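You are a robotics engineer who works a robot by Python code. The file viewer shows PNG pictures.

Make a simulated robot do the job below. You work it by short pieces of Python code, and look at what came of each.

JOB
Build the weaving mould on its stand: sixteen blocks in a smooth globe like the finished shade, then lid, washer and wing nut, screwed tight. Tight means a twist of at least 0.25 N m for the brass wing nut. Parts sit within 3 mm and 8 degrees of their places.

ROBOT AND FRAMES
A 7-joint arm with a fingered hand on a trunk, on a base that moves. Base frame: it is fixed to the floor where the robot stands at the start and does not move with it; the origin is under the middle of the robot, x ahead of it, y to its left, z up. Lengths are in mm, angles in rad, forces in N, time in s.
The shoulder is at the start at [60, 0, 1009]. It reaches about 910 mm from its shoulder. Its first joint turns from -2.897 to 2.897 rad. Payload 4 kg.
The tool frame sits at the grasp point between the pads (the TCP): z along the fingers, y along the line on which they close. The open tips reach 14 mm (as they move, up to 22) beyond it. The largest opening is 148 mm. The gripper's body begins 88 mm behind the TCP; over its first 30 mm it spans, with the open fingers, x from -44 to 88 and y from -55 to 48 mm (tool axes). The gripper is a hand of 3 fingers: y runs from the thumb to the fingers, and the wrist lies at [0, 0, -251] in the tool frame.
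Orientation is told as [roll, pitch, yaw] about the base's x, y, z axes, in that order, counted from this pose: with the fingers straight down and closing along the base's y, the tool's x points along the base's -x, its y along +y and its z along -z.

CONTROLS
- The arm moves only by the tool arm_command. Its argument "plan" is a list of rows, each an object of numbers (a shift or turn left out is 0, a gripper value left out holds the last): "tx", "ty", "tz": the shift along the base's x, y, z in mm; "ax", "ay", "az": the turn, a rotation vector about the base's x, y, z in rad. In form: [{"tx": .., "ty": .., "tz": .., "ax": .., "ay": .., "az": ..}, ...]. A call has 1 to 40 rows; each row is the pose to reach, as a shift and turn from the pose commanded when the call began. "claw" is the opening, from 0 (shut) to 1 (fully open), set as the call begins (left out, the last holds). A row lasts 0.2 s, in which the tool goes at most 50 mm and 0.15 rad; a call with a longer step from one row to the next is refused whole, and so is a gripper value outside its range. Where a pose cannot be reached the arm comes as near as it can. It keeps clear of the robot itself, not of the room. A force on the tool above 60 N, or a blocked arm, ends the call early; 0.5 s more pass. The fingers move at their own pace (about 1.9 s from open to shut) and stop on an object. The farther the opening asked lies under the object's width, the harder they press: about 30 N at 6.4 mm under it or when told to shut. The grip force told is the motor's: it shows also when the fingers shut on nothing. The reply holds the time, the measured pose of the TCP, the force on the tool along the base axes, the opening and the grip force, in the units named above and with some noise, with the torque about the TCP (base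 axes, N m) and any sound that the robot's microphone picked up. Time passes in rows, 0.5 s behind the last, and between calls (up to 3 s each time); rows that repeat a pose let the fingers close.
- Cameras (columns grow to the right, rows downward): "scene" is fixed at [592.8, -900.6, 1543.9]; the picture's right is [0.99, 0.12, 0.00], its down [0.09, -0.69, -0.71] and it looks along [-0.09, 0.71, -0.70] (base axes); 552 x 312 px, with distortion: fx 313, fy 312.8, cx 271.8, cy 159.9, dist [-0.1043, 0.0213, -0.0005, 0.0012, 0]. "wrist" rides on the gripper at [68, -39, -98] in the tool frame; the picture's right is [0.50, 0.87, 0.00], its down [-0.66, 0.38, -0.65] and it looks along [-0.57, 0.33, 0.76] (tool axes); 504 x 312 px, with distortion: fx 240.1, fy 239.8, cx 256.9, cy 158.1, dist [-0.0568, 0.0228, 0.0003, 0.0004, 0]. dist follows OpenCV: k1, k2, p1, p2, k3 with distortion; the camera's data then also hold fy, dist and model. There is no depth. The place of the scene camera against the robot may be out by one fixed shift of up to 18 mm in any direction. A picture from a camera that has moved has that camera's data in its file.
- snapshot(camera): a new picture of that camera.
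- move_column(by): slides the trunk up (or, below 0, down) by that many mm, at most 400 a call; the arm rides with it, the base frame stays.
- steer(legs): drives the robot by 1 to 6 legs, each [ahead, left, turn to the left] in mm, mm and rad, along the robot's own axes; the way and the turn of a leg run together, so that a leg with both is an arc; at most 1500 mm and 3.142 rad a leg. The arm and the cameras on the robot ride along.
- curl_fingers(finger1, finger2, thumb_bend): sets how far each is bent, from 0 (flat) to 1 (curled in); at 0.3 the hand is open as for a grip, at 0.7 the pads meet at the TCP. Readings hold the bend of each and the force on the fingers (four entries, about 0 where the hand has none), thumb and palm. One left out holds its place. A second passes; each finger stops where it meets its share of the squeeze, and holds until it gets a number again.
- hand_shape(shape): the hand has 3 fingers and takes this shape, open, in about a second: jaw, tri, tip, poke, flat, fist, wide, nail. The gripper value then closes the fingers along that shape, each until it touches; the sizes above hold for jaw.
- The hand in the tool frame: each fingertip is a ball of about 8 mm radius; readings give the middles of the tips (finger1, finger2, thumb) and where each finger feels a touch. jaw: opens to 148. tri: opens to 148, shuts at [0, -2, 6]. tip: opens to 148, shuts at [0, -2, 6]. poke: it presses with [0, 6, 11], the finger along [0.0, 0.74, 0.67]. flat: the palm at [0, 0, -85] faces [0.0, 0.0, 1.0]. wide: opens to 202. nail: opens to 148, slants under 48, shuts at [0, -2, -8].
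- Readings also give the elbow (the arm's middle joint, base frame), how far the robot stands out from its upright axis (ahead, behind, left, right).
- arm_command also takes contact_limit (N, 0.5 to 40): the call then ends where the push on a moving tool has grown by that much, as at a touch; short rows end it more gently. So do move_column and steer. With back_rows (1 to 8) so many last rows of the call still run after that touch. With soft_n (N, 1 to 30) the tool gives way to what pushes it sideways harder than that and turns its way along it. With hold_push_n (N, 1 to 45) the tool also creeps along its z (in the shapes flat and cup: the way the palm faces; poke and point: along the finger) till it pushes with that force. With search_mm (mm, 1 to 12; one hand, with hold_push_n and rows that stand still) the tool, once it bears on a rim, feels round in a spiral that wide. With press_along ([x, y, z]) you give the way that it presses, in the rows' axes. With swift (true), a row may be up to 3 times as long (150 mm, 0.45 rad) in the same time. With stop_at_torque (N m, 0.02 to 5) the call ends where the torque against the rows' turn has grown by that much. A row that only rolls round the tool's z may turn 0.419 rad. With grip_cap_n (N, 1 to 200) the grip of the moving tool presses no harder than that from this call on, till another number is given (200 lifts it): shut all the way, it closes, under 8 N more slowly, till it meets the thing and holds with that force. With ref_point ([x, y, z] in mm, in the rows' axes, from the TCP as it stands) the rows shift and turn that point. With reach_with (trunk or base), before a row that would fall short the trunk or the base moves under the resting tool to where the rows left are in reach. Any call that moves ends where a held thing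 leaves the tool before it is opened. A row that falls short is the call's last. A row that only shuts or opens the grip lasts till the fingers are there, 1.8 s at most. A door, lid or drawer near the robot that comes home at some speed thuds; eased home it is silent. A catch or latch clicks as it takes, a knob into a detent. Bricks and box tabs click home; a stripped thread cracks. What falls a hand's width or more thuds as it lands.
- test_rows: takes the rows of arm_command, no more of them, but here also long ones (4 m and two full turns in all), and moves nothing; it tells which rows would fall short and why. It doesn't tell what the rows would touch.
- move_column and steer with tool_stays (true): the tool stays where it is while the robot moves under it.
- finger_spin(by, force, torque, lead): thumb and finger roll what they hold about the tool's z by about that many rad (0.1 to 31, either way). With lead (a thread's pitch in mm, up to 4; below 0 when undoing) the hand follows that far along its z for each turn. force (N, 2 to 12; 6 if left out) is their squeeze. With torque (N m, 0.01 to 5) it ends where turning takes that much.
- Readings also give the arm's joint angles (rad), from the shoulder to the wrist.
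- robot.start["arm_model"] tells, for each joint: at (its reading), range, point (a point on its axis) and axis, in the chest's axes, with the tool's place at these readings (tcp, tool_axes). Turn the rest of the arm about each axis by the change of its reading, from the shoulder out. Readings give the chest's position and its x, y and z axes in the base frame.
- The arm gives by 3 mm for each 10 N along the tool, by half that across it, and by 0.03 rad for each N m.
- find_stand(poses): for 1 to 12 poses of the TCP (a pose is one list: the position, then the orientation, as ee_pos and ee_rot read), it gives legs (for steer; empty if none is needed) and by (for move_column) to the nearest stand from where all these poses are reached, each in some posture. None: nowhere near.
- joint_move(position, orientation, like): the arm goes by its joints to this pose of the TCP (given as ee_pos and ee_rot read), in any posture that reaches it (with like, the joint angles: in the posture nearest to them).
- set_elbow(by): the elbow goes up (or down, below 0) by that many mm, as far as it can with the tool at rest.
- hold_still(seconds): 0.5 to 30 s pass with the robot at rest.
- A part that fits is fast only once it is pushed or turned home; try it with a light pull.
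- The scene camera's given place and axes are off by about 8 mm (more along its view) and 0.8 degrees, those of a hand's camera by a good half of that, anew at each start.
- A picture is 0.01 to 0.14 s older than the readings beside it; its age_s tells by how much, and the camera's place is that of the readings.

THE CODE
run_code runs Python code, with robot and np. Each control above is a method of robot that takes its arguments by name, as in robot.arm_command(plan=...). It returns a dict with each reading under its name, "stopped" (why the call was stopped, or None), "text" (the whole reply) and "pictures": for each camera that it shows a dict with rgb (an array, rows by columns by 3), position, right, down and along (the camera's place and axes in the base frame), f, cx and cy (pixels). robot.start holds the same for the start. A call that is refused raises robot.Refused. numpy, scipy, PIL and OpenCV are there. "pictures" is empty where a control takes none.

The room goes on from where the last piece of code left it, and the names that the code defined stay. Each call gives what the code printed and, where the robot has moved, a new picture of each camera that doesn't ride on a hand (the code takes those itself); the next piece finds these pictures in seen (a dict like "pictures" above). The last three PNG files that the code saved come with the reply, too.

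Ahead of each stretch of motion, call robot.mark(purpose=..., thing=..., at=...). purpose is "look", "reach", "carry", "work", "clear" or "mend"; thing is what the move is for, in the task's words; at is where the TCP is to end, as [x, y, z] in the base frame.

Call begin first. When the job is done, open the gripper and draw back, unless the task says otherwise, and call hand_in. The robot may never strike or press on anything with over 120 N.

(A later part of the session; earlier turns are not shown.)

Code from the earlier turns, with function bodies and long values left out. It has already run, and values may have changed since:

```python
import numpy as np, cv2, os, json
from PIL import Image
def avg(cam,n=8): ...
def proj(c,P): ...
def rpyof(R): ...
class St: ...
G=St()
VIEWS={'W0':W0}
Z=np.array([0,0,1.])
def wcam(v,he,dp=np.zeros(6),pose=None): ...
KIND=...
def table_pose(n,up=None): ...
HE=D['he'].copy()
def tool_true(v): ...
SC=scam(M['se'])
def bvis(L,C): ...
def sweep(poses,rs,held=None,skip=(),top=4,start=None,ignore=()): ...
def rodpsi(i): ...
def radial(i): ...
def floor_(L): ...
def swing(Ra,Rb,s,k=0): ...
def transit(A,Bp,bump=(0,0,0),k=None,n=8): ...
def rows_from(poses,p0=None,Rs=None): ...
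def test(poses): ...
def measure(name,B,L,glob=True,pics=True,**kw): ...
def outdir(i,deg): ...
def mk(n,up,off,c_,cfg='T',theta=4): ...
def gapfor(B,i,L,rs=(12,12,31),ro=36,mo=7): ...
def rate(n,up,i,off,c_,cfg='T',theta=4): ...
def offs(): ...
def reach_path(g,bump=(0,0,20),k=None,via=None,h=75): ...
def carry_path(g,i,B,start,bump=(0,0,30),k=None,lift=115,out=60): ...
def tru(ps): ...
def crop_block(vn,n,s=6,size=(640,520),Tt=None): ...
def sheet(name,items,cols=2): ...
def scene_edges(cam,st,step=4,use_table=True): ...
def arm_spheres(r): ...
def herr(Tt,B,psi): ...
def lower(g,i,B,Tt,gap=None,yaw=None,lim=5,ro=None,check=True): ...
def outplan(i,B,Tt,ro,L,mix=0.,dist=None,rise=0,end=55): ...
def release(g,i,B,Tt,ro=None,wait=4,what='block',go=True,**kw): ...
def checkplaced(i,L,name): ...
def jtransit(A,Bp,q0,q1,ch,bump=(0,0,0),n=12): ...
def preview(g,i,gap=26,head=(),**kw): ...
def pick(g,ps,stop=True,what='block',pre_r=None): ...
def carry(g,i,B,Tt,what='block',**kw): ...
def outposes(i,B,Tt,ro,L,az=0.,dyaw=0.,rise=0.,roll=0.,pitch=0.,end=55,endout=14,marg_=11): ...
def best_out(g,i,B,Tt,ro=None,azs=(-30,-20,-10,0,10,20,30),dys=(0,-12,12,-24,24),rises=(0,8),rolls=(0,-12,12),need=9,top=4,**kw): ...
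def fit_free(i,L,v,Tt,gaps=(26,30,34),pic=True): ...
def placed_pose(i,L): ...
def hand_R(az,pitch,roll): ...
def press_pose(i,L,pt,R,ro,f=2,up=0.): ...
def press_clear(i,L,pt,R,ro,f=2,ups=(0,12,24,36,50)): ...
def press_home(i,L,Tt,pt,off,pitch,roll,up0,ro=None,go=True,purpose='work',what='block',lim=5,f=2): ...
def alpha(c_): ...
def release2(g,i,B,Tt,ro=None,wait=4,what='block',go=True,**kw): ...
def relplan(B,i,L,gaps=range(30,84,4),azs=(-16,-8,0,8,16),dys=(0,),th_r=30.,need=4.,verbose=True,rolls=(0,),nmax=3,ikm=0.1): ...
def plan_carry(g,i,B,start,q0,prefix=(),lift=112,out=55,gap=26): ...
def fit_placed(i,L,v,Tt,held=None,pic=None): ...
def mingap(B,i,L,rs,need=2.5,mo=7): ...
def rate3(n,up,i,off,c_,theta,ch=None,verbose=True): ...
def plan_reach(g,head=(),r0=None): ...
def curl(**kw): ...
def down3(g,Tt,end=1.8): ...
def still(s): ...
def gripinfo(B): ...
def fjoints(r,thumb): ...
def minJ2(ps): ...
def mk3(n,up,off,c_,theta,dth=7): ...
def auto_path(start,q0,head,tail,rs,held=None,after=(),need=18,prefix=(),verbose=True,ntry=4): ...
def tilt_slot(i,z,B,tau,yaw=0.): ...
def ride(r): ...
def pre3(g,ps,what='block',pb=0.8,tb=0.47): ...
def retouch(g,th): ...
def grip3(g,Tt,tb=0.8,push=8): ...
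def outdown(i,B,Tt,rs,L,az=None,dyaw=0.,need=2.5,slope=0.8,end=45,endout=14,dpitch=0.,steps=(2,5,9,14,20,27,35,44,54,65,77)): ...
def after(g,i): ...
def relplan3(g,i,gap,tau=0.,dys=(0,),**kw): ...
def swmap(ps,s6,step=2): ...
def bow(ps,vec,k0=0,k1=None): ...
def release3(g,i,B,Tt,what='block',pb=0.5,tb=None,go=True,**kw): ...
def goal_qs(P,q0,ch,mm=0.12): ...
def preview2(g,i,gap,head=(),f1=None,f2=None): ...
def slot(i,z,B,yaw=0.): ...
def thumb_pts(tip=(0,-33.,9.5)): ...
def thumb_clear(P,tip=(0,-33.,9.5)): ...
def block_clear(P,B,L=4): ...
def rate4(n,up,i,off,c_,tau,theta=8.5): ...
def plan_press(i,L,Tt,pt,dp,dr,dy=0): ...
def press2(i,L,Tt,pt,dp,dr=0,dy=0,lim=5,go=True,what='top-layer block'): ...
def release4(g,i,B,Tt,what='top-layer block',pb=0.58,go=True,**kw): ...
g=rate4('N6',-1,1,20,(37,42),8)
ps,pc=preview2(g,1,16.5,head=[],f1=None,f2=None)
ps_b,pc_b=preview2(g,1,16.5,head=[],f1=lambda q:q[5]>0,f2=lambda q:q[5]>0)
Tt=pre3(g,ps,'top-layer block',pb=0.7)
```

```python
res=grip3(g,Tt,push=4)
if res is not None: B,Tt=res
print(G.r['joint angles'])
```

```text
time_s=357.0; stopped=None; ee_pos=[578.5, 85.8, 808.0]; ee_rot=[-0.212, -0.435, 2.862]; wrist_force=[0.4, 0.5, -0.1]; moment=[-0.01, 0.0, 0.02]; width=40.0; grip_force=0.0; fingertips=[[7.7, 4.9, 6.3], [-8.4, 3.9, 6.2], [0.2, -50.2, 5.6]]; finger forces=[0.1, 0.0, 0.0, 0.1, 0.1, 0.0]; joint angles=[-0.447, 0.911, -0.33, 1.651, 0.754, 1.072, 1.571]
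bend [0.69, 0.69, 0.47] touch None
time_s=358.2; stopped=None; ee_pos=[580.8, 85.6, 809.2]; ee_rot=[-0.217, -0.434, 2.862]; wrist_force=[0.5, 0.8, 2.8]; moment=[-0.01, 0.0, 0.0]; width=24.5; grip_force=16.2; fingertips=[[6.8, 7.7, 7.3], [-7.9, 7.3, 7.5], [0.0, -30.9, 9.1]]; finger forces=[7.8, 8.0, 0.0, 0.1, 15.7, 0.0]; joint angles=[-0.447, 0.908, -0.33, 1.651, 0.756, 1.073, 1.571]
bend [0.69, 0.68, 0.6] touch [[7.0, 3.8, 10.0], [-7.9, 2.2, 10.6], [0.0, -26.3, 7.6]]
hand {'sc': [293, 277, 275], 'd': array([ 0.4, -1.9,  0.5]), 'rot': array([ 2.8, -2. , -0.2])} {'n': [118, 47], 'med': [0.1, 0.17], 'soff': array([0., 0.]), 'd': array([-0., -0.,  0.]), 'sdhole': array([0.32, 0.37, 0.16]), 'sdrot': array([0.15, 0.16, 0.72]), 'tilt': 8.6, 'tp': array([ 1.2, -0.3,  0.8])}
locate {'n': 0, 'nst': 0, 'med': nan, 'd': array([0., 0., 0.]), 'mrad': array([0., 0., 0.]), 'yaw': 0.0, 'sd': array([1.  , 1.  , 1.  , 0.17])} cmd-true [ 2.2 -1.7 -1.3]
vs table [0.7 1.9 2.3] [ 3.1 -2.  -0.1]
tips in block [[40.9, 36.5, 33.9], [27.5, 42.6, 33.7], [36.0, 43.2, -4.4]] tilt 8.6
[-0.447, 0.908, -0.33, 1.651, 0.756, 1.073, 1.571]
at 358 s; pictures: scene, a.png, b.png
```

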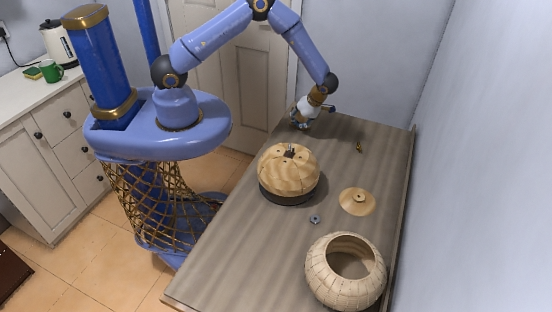

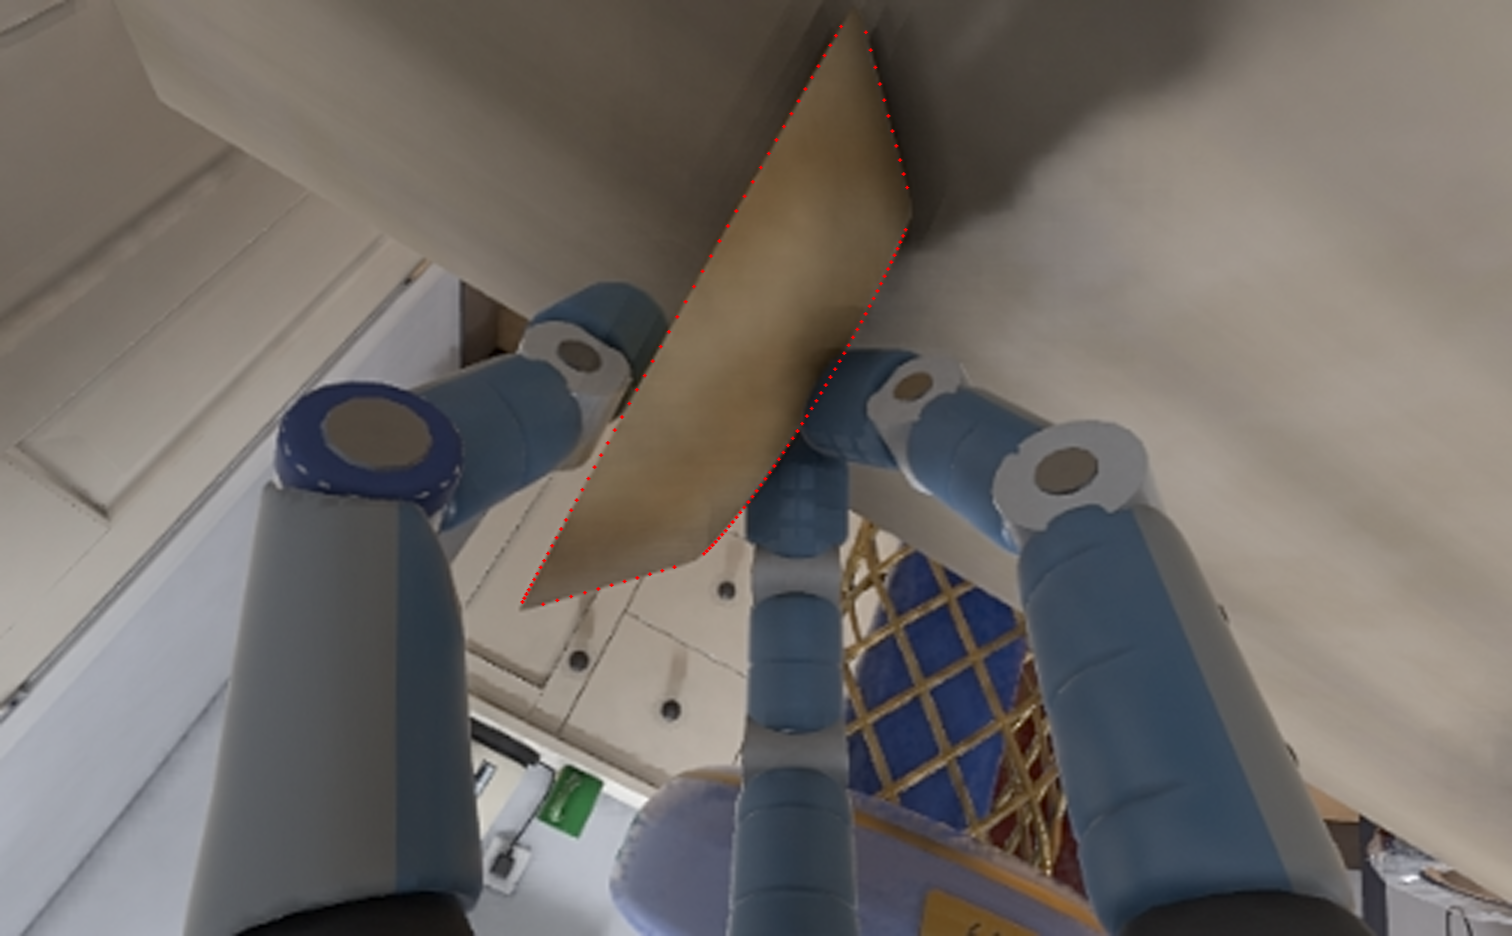

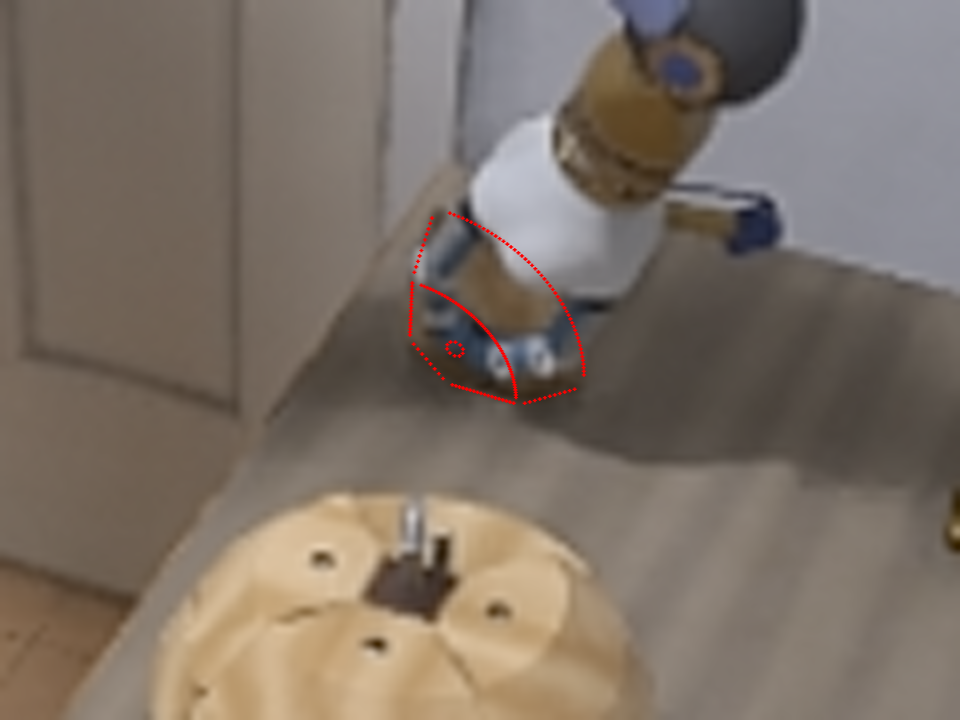

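```python
G.tau=8; tip=G.r['fingertips'][2]
for gp in (15,16,17,18):
    P=slot(1,floor_(4)+gp,B); print(gp,thumb_clear(P,tip),block_clear(P,B))
G.qf=lambda q:q[5]>0
B,Tt=carry(g,1,B,Tt,what='top-layer block',gap=16.5); G.qf=None
gripinfo(B)
```

```text
15 [(-0.0, 'P1L3'), (10.1, 'rod')] [(0.1, 'post'), (0.2, 'P0L4'), (0.7, 'P2L4')]
16 [(1.0, 'P1L3'), (10.1, 'rod')] [(0.2, 'post'), (0.3, 'P0L4'), (0.7, 'P2L4')]
17 [(2.0, 'P1L3'), (10.1, 'rod')] [(0.3, 'P0L4'), (0.3, 'post'), (0.7, 'P2L4')]
18 [(3.0, 'P1L3'), (10.1, 'rod')] [(0.3, 'P0L4'), (0.3, 'post'), (0.7, 'P2L4')]
  20 lead [0. 0. 0.] [-0.7  0.8 -0.2  1.9 -0.9  1.4  2.6] (36.1, 'rod', 'held', 10) J2 0.68 every row is in reach
[(6.9, 'P0L4', 'held', 18), (8.5, 'P2L4', 'held', 18), (8.7, 'post', 'held', 18)]
time_s=362.6; stopped=None; ee_pos=[575.2, -149.5, 939.3]; ee_rot=[1.282, -0.009, -3.072]; wrist_force=[0.5, -0.7, -0.4]; moment=[0.0, -0.01, 0.03]; width=24.0; grip_force=16.8; fingertips=[[7.1, 6.0, 5.6], [-6.8, 5.5, 6.1], [0.1, -32.5, 9.2]]; finger forces=[8.8, 8.6, 0.0, 0.0, 16.1, 0.0]; joint angles=[-1.141, 1.077, -0.878, 1.946, -0.513, 0.977, 2.306]
hand {'sc': [381, 381, 379], 'd': array([ 0.3, -0.3, -1.5]), 'rot': array([ 1.8, -0.2, -0.1])} {'n': [116, 91], 'med': [0.14, 0.14], 'soff': array([-0.06, -0.05]), 'd': array([ 0.1, -0.1,  0. ]), 'sdhole': array([0.31, 0.34, 0.17]), 'sdrot': array([0.16, 0.17, 0.7 ]), 'tilt': 7.1, 'tp': array([ 0.1, -0.1,  0.6])}
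locate {'n': 218, 'nst': 23, 'med': 0.24, 'd': array([-0.05, -0.52, -0.54]), 'mrad': array([-0.5, -1. , -0.6]), 'yaw': 0.04, 'sd': array([0.23, 0.25, 0.17, 0.15])} cmd-true [ 3.  -3.2 -0.3]
hole (array([  0.51,   2.33, 906.3 ]), array([ 8.66, -3.56, -0.97]))
placed rod2 L4: yaw 0.5+-0.6 dz -0.2 dxy [-0.2 -0.3] n [118, 30] good 104
placed rod0 L4: yaw -0.8+-0.3 dz -0.1 dxy [-0.  0.] n [162, 39] good 149
tips in block [[41.7, 39.2, 34.0], [28.9, 44.5, 33.5], [35.8, 43.2, -4.6]] tilt 7.1
at 363 s; pictures: scene, a.png, b.png
```

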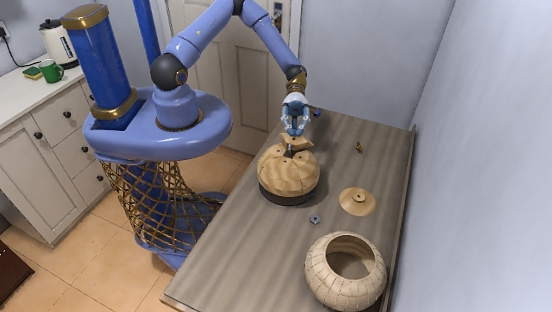

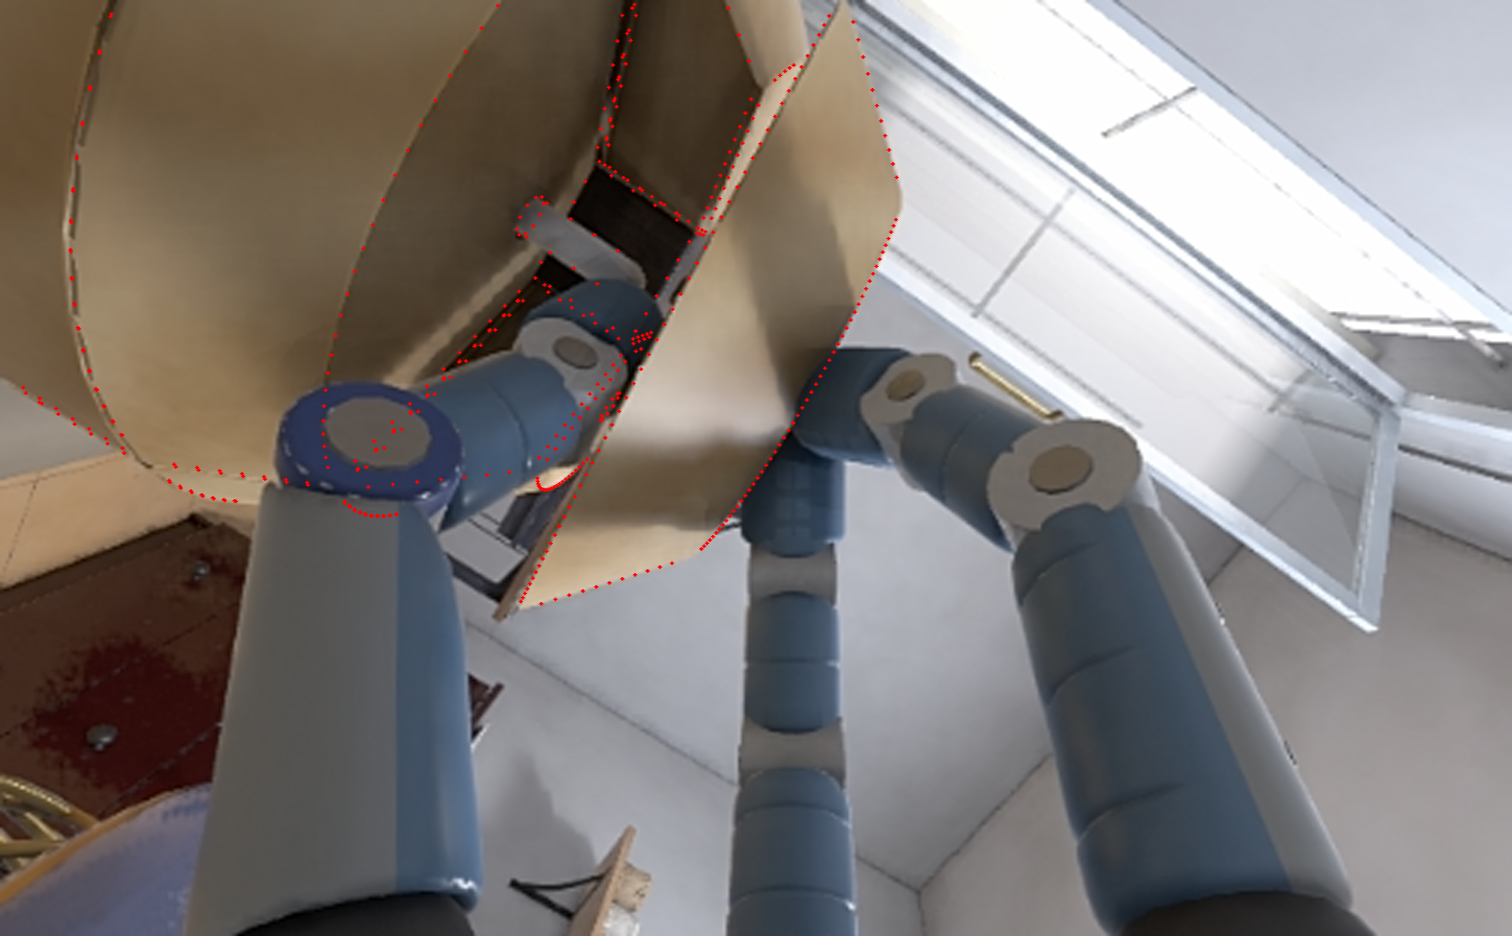

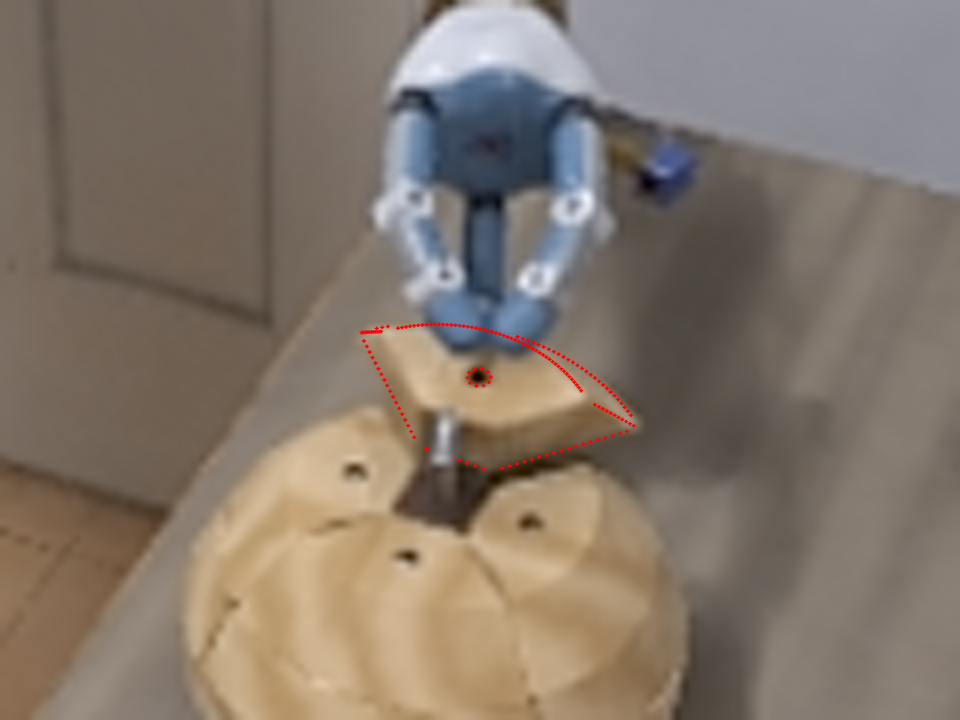

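```python
G.tau=9; tip=G.r['fingertips'][2]
gp=[x for x in np.arange(15,19,.25) if thumb_clear(slot(1,floor_(4)+x,B),tip)[0][0]>=1.5][0]; print(gp,block_clear(slot(1,floor_(4)+gp,B),B))
B,Tt=lower(g,1,B,Tt,gap=gp,check=True,lim=4)
print(G.r['touch'],G.r['fingertips'])
for dy in (0,-10):
    release4(g,1,B,Tt,go=False,dyaw=dy,slope=0.8,need=1.8,end=38)
```

```text
16.25 [(0.1, 'post'), (0.2, 'P0L4'), (0.7, 'P2L4')]
gap 16.25 ('P1L3', 'Th') yaw -0.2 every row is in reach
time_s=364.4; stopped=stopped in row 5: the force on the tool changed by as much as was asked; the commanded pose now lies on the row's line, as far along as the tool got; ee_pos=[577.4, -153.1, 921.5]; ee_rot=[1.287, 0.001, -3.055]; wrist_force=[-0.5, 1.3, -0.9]; moment=[0.1, -0.01, -0.02]; width=23.9; grip_force=17.2; fingertips=[[7.1, 6.0, 5.6], [-6.8, 5.5, 6.1], [0.1, -32.5, 9.2]]; finger forces=[8.7, 8.8, 0.0, 0.0, 17.0, 0.0]; joint angles=[-1.14, 1.124, -0.862, 1.946, -0.506, 0.937, 2.34]
hand {'sc': [356, 346, 345], 'd': array([-0.4,  0.4, -0.2]), 'rot': array([ 0.8, -1.2, -1. ])} {'n': [116, 67], 'med': [0.17, 0.21], 'soff': array([ 0.06, -0.06]), 'd': array([-0. , -0.1,  0.1]), 'sdhole': array([0.35, 0.38, 0.19]), 'sdrot': array([0.18, 0.17, 0.75]), 'tilt': 7.1, 'tp': array([ 0.5,  0.7, -0.2])}
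locate {'n': 137, 'nst': 7, 'med': 0.27, 'd': array([-0.95,  0.07, -0.95]), 'mrad': array([-0. ,  1.1, -0.7]), 'yaw': 0.01, 'sd': array([0.23, 0.3 , 0.23, 0.16])} cmd-true [ 1.7 -0.7  0.8]
hole (array([  0.18,   0.31, 888.13]), array([ 8.37, -3.65, -0.43])) gap 16.2
[[6.3, 1.2, 8.7], [-6.1, 1.3, 8.1], [0.3, -28.6, 9.0]] [[7.1, 6.0, 5.6], [-6.8, 5.5, 6.1], [0.1, -32.5, 9.2]]
39.0 [ 0.  -1.  -2.5 -3.  -4.  -5.  -5.  -5. ] 13 [(1.2, 'P1L3', 'Th', 2), (12.5, 'rod', 'Th', 0), (25.6, 'P1L2', 'Th', 2)] [(17.3, 'P1L3', 'Th', 0)] every row is in reach
NOT MOVED
39.0 [ 0.  -1.  -2.5 -3.  -4.  -5.  -5.  -5. ] 13 [(1.3, 'P1L3', 'Th', 2), (12.5, 'rod', 'Th', 0), (25.7, 'P1L2', 'Th', 2)] [(17.3, 'P1L3', 'Th', 0)] every row is in reach
NOT MOVED
at 364 s; pictures: scene, a.png, b.png
```

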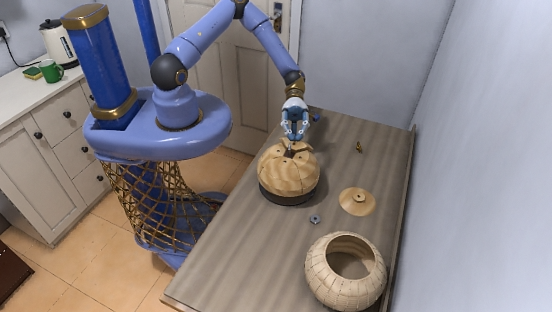

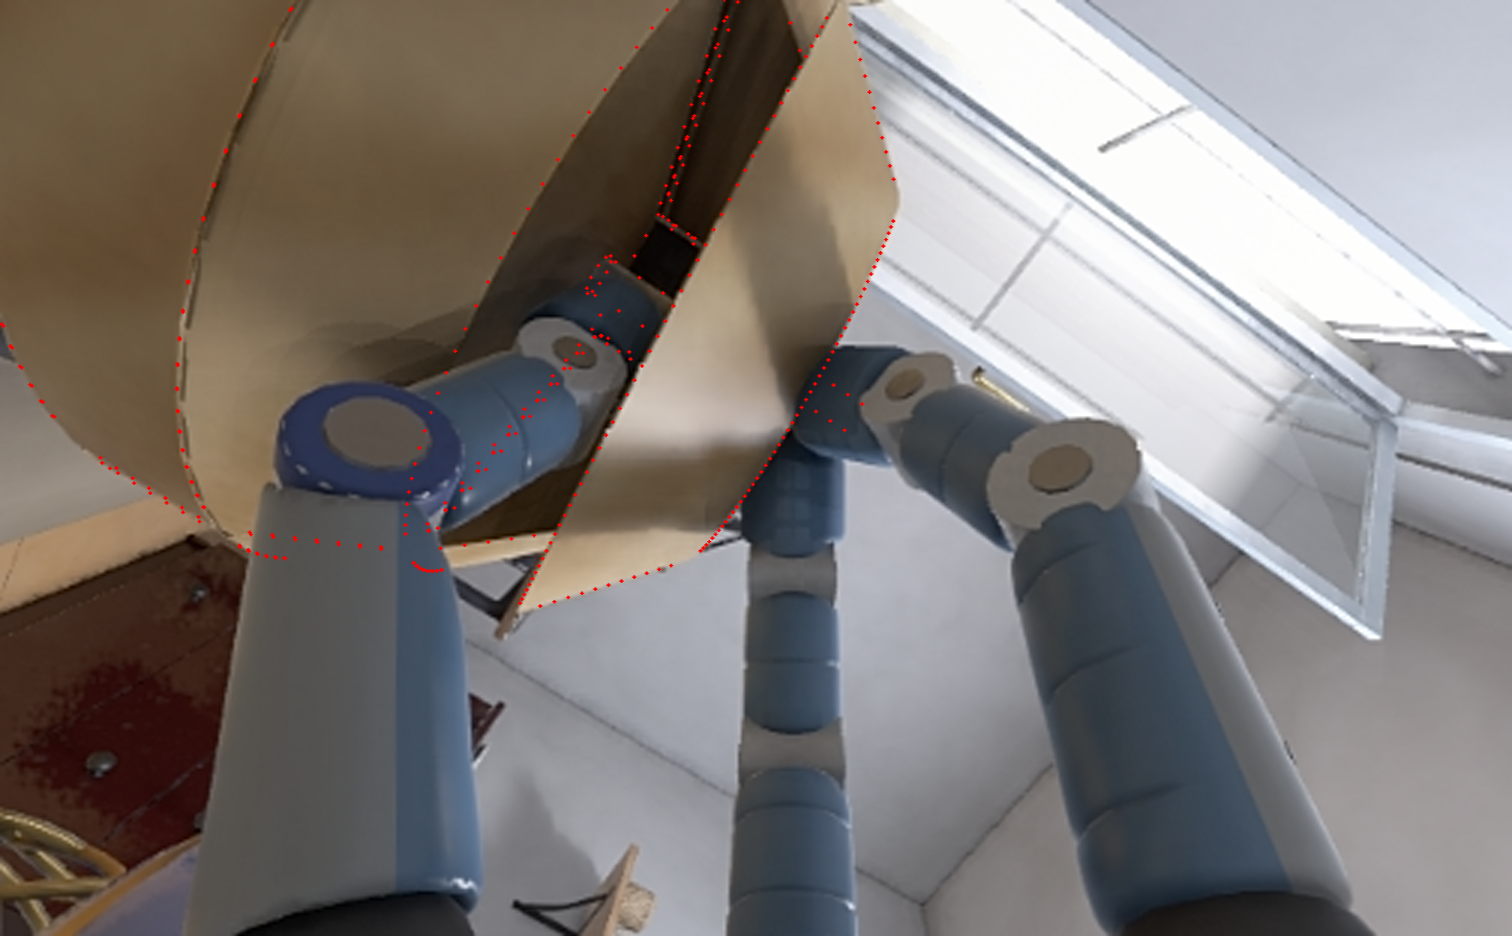

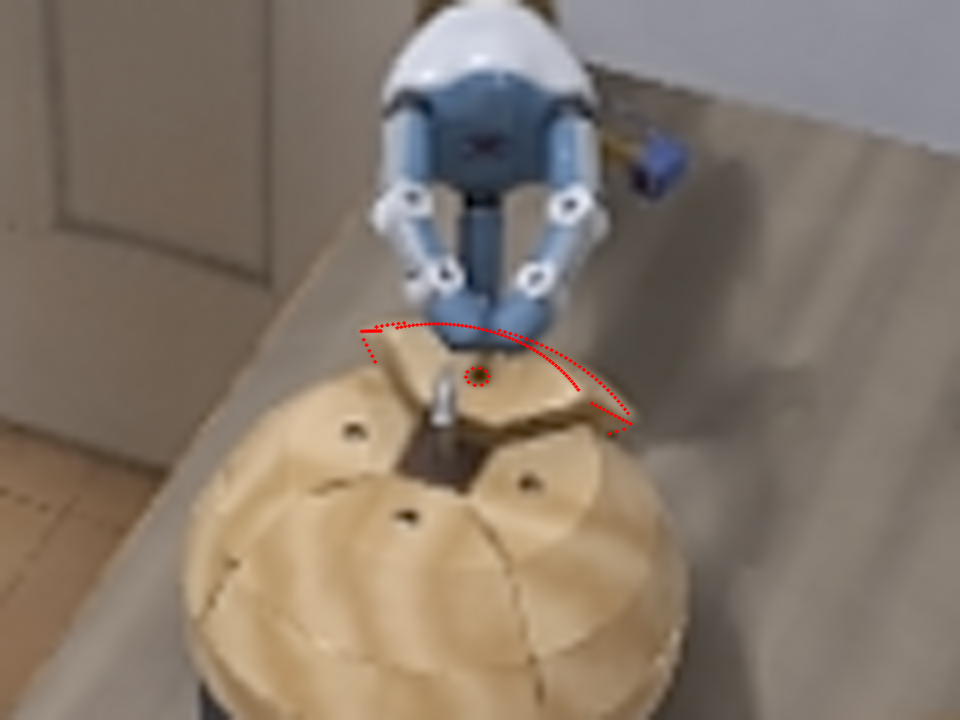

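```python
Tt2=release4(g,1,B,Tt,dyaw=-8,slope=0.8,need=1.8,end=45)
if Tt2 is not None: Tt=Tt2
print(G.r['joint angles'])
```

```text
39.0 [ 0.  -1.  -2.5 -3.  -4.  -5.  -5.  -5. ] 13 [(1.2, 'P1L3', 'Th', 2), (12.5, 'rod', 'Th', 0), (25.7, 'P1L2', 'Th', 2)] [(17.3, 'P1L3', 'Th', 0)] every row is in reach
time_s=365.7; stopped=None; ee_pos=[576.2, -154.0, 919.6]; ee_rot=[1.289, 0.0, -3.053]; wrist_force=[-0.7, 0.5, -0.9]; moment=[0.0, -0.04, 0.01]; width=40.6; grip_force=0.5; fingertips=[[26.3, 16.8, 6.6], [-25.2, 16.3, 6.2], [-0.7, -33.3, 10.1]]; finger forces=[0.0, 0.1, 0.0, 0.1, 0.5, 0.0]; joint angles=[-1.14, 1.127, -0.864, 1.951, -0.508, 0.934, 2.342]
bend [0.58, 0.58, 0.61] touch [None, None, [0.8, -25.6, 9.1]]
time_s=368.3; stopped=None; ee_pos=[580.0, -100.0, 972.0]; ee_rot=[1.287, -0.002, 3.093]; wrist_force=[-0.3, 0.4, -0.6]; moment=[-0.02, -0.03, 0.01]; width=41.2; grip_force=0.0; fingertips=[[28.3, 16.3, 6.0], [-27.3, 15.6, 5.8], [-0.7, -33.3, 10.1]]; finger forces=[0.0, 0.0, 0.0, 0.0, 0.0, 0.0]; joint angles=[-1.131, 1.045, -0.862, 1.754, -0.424, 1.258, 2.229]
[]
rod1 L4: yaw 1.7 gap -0.1+-0.1 dxy [-0.  -0.1] droop 0.6 side -0.4 n [83, 128] good 150
placed rod1 L4: yaw 1.3+-0.4 dz -0.2 dxy [ 0.2 -0.2] n [85, 143] good 140
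[-1.131, 1.045, -0.862, 1.754, -0.424, 1.258, 2.229]
at 368 s; pictures: scene, a.png, b.png, c.png
```

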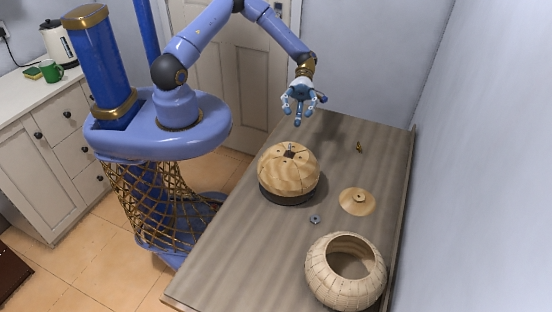

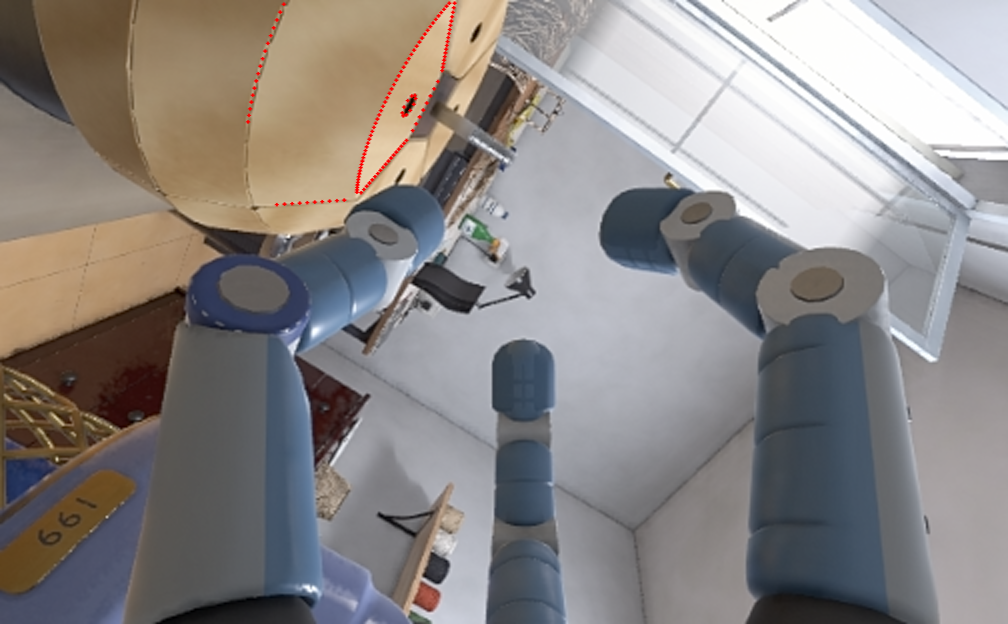

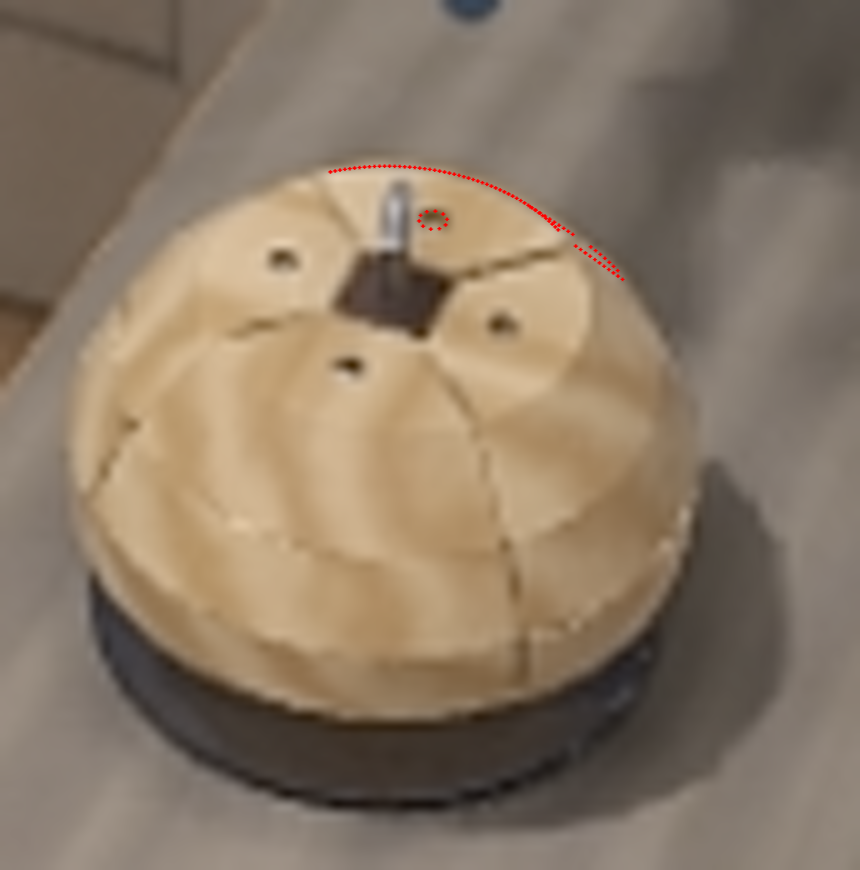

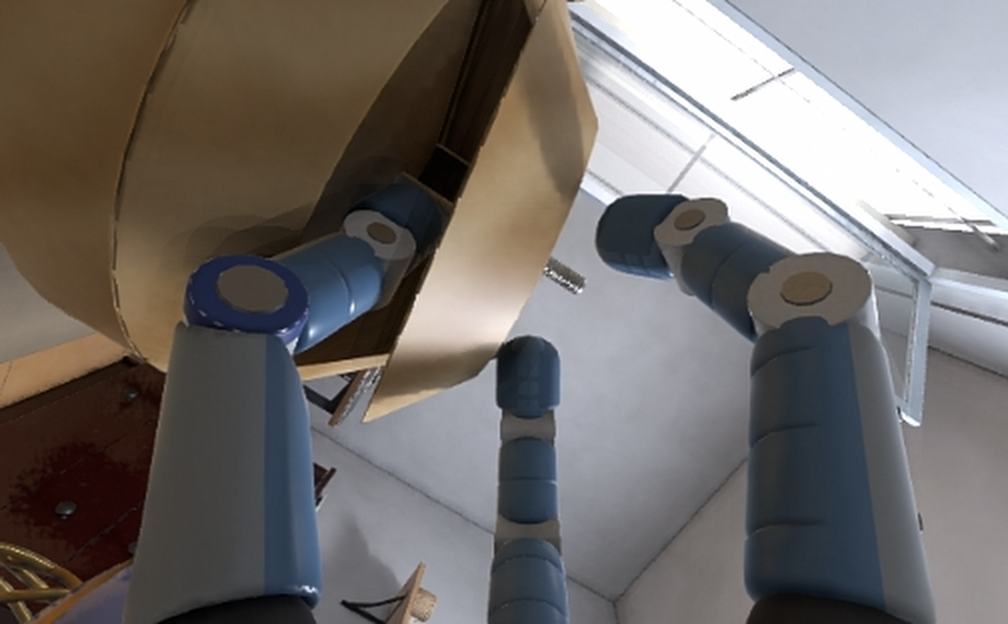

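```python
G.tau=0
def vis_of(P,name=None):
    out=[]
    for k,v in VIEWS.items():
        try:
            cam=wcam(v,HE,pose=tool_true(v)); d=P-cam['position']
            if d@cam['along']<20: continue
            uv=proj(cam,P[None])[0]
            if 5<uv[0]<499 and 5<uv[1]<307 and (d@cam['along'])/np.linalg.norm(d)>0.55:
                m=v.get('mask'); out.append((round(float(np.linalg.norm(d))),k,uv.round().astype(int).tolist(),round(float(np.degrees(np.arcsin(-d[2]/np.linalg.norm(d))))),None if m is None else bool(m[int(uv[1]),int(uv[0])])))
        except Exception as e: pass
    return sorted(out)
for nm,P in (('lid',[796.4,-251.8,786]),('washer',[662,-343,769]),('nut',[818.4,5.7,774])):
    print(nm,vis_of(np.array(P,float))[:22])
```

```text
lid [(260, 'rN0', [20, 125], 28, False), (273, 'dN0', [68, 197], 17, False), (287, 'hN0', [26, 183], 23, False), (292, 'dF2', [10, 221], 26, False), (292, 'oF2', [10, 221], 26, None), (295, 'c2', [25, 143], 24, False), (302, 'd2', [74, 185], 14, True), (306, 'rF2', [39, 137], 34, False), (313, 'h2', [36, 169], 21, False), (338, 'r2', [24, 104], 27, False), (369, 'pr12', [304, 103], 18, False), (387, 'dF1', [217, 37], 3, False), (391, 'dF0', [181, 24], 10, False), (393, 'gF2', [367, 278], 14, True), (400, 'dN5', [164, 103], 13, False), (400, 'oN5', [164, 103], 13, None), (402, 'dN3', [165, 112], 18, False), (402, 'pr34', [183, 141], 26, True), (403, 'hF1', [168, 6], 16, False), (403, 'oN3', [165, 112], 18, None), (404, 'hF0', [154, 15], 16, False), (409, 'h2N3', [158, 112], 21, False)]
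washer [(247, 'gF2', [353, 210], 26, True), (277, 'dN5', [79, 146], 22, True), (277, 'oN5', [79, 146], 22, None), (282, 'dF0', [107, 96], 18, False), (283, 'dF1', [158, 119], 8, True), (283, 'pF2', [353, 168], 36, True), (291, 'dN3', [61, 144], 30, True), (292, 'oN3', [62, 143], 30, None), (298, 'hN5', [48, 120], 29, False), (300, 'h2N3', [48, 138], 33, False), (300, 'hF0', [65, 80], 25, False), (300, 'hN3', [48, 138], 33, False), (305, 'gF1', [398, 219], 26, True), (309, 'hF1', [82, 79], 25, False), (309, 'rN5', [78, 79], 28, False), (312, 'pr34', [66, 145], 39, False), (324, 'pN3', [214, 268], 42, False), (329, 'dF3', [38, 198], 26, False), (329, 'oF3', [40, 198], 26, None), (331, 'pF1', [389, 186], 33, True), (334, 'rN3', [60, 94], 35, False), (338, 'hF3', [27, 189], 29, False)]
nut [(215, 'gF7', [462, 36], 50, False), (258, 'pF7', [422, 26], 57, False), (339, 'gN5', [170, 298], 30, False), (349, 'g1', [28, 190], 20, False), (349, 'g1c', [28, 190], 20, False), (359, 'pN5', [188, 266], 37, False), (385, 'p1', [65, 131], 32, False), (441, 'dN0', [161, 60], 12, False), (450, 'hN0', [144, 52], 16, False), (462, 'dF2', [166, 131], 18, True), (462, 'oF2', [166, 131], 18, None), (467, 'V3b', [263, 188], 42, None), (467, 'V3c', [263, 188], 42, None), (468, 'V3', [263, 188], 42, True), (468, 'd2', [165, 64], 11, False), (468, 'hF2', [155, 129], 20, True), (469, 'c2', [151, 40], 16, False), (477, 'h2', [146, 52], 15, False), (493, 'rF2', [175, 88], 22, False), (499, 'pr34', [288, 53], 22, False), (513, 'dF3', [231, 49], 16, False), (513, 'oF3', [232, 49], 16, None)]
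at 368 s; pictures: none, as the robot has not moved
```

```python
def crop(v,cam,P,hw,size=360,pts=None,gam=0.8):
    uv=proj(cam,np.array(P,float)[None])[0]; d=np.linalg.norm(np.array(P)-cam['position']); 
    # undistorted virtual camera looking straight at P, z up
    a=(np.array(P,float)-cam['position'])/d; r_=np.cross(a,Z); r_/=np.linalg.norm(r_); dn=np.cross(a,r_)
    s=np.linspace(-hw,hw,size); W=np.array(P,float)+s[None,:,None]*r_+s[:,None,None]*dn; u=proj(cam,W.reshape(-1,3)).reshape(size,size,2).astype(np.float32)
    im=cv2.remap(np.clip(v['rgb'],0,255).astype(np.float32),u[...,0],u[...,1],cv2.INTER_CUBIC,borderValue=0); im=np.ascontiguousarray((255*(np.clip(im,0,255)/255)**gam).astype(np.uint8))
    if pts is not None:
        q=np.array(pts)-cam['position']; q=q*(d/(q@a))[:,None]; 
        for x,y in zip(q@r_,q@dn): cv2.circle(im,(int(round((x+hw)/(2*hw)*(size-1)*16)),int(round((y+hw)/(2*hw)*(size-1)*16))),14,(255,0,0),-1,cv2.LINE_AA,4)
    return im
def vcam(k):
    v=VIEWS[k]; return wcam(v,HE,pose=v.get('Tt') or tool_true(v))
def sheet(name,keys,P,hw,size=360,pts=None,ncol=4):
    ims=[]
    for k in keys:
        v,cam=(SV,SC) if k=='scene' else (VIEWS[k],vcam(k)); p_=pts(cam) if callable(pts) else pts
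        im=crop(v,cam,P,hw,size,p_); cv2.putText(im,k,(5,18),cv2.FONT_HERSHEY_SIMPLEX,0.6,(0,0,255),2); ims.append(im)
    while len(ims)%ncol: ims.append(np.zeros_like(ims[0]))
    Image.fromarray(np.vstack([np.hstack(ims[i:i+ncol]) for i in range(0,len(ims),ncol)])).save(name)
SV=avg('scene',20)
sheet('a.png',['scene','rN0','dN0','hN0','dF2','rF2','pr12','dF0'],[796.4,-251.8,775],75)
sheet('b.png',['scene','dN5','dF0','dN3','hN5','h2N3','rN5','rN3'],[662,-343,766],25)
sheet('c.png',['scene','gF7','pF7','gN5','g1c','pN5','p1','hN0'],[818.4,5.7,774],35)
```

```text
at 368 s; pictures: a.png, b.png, c.png
```

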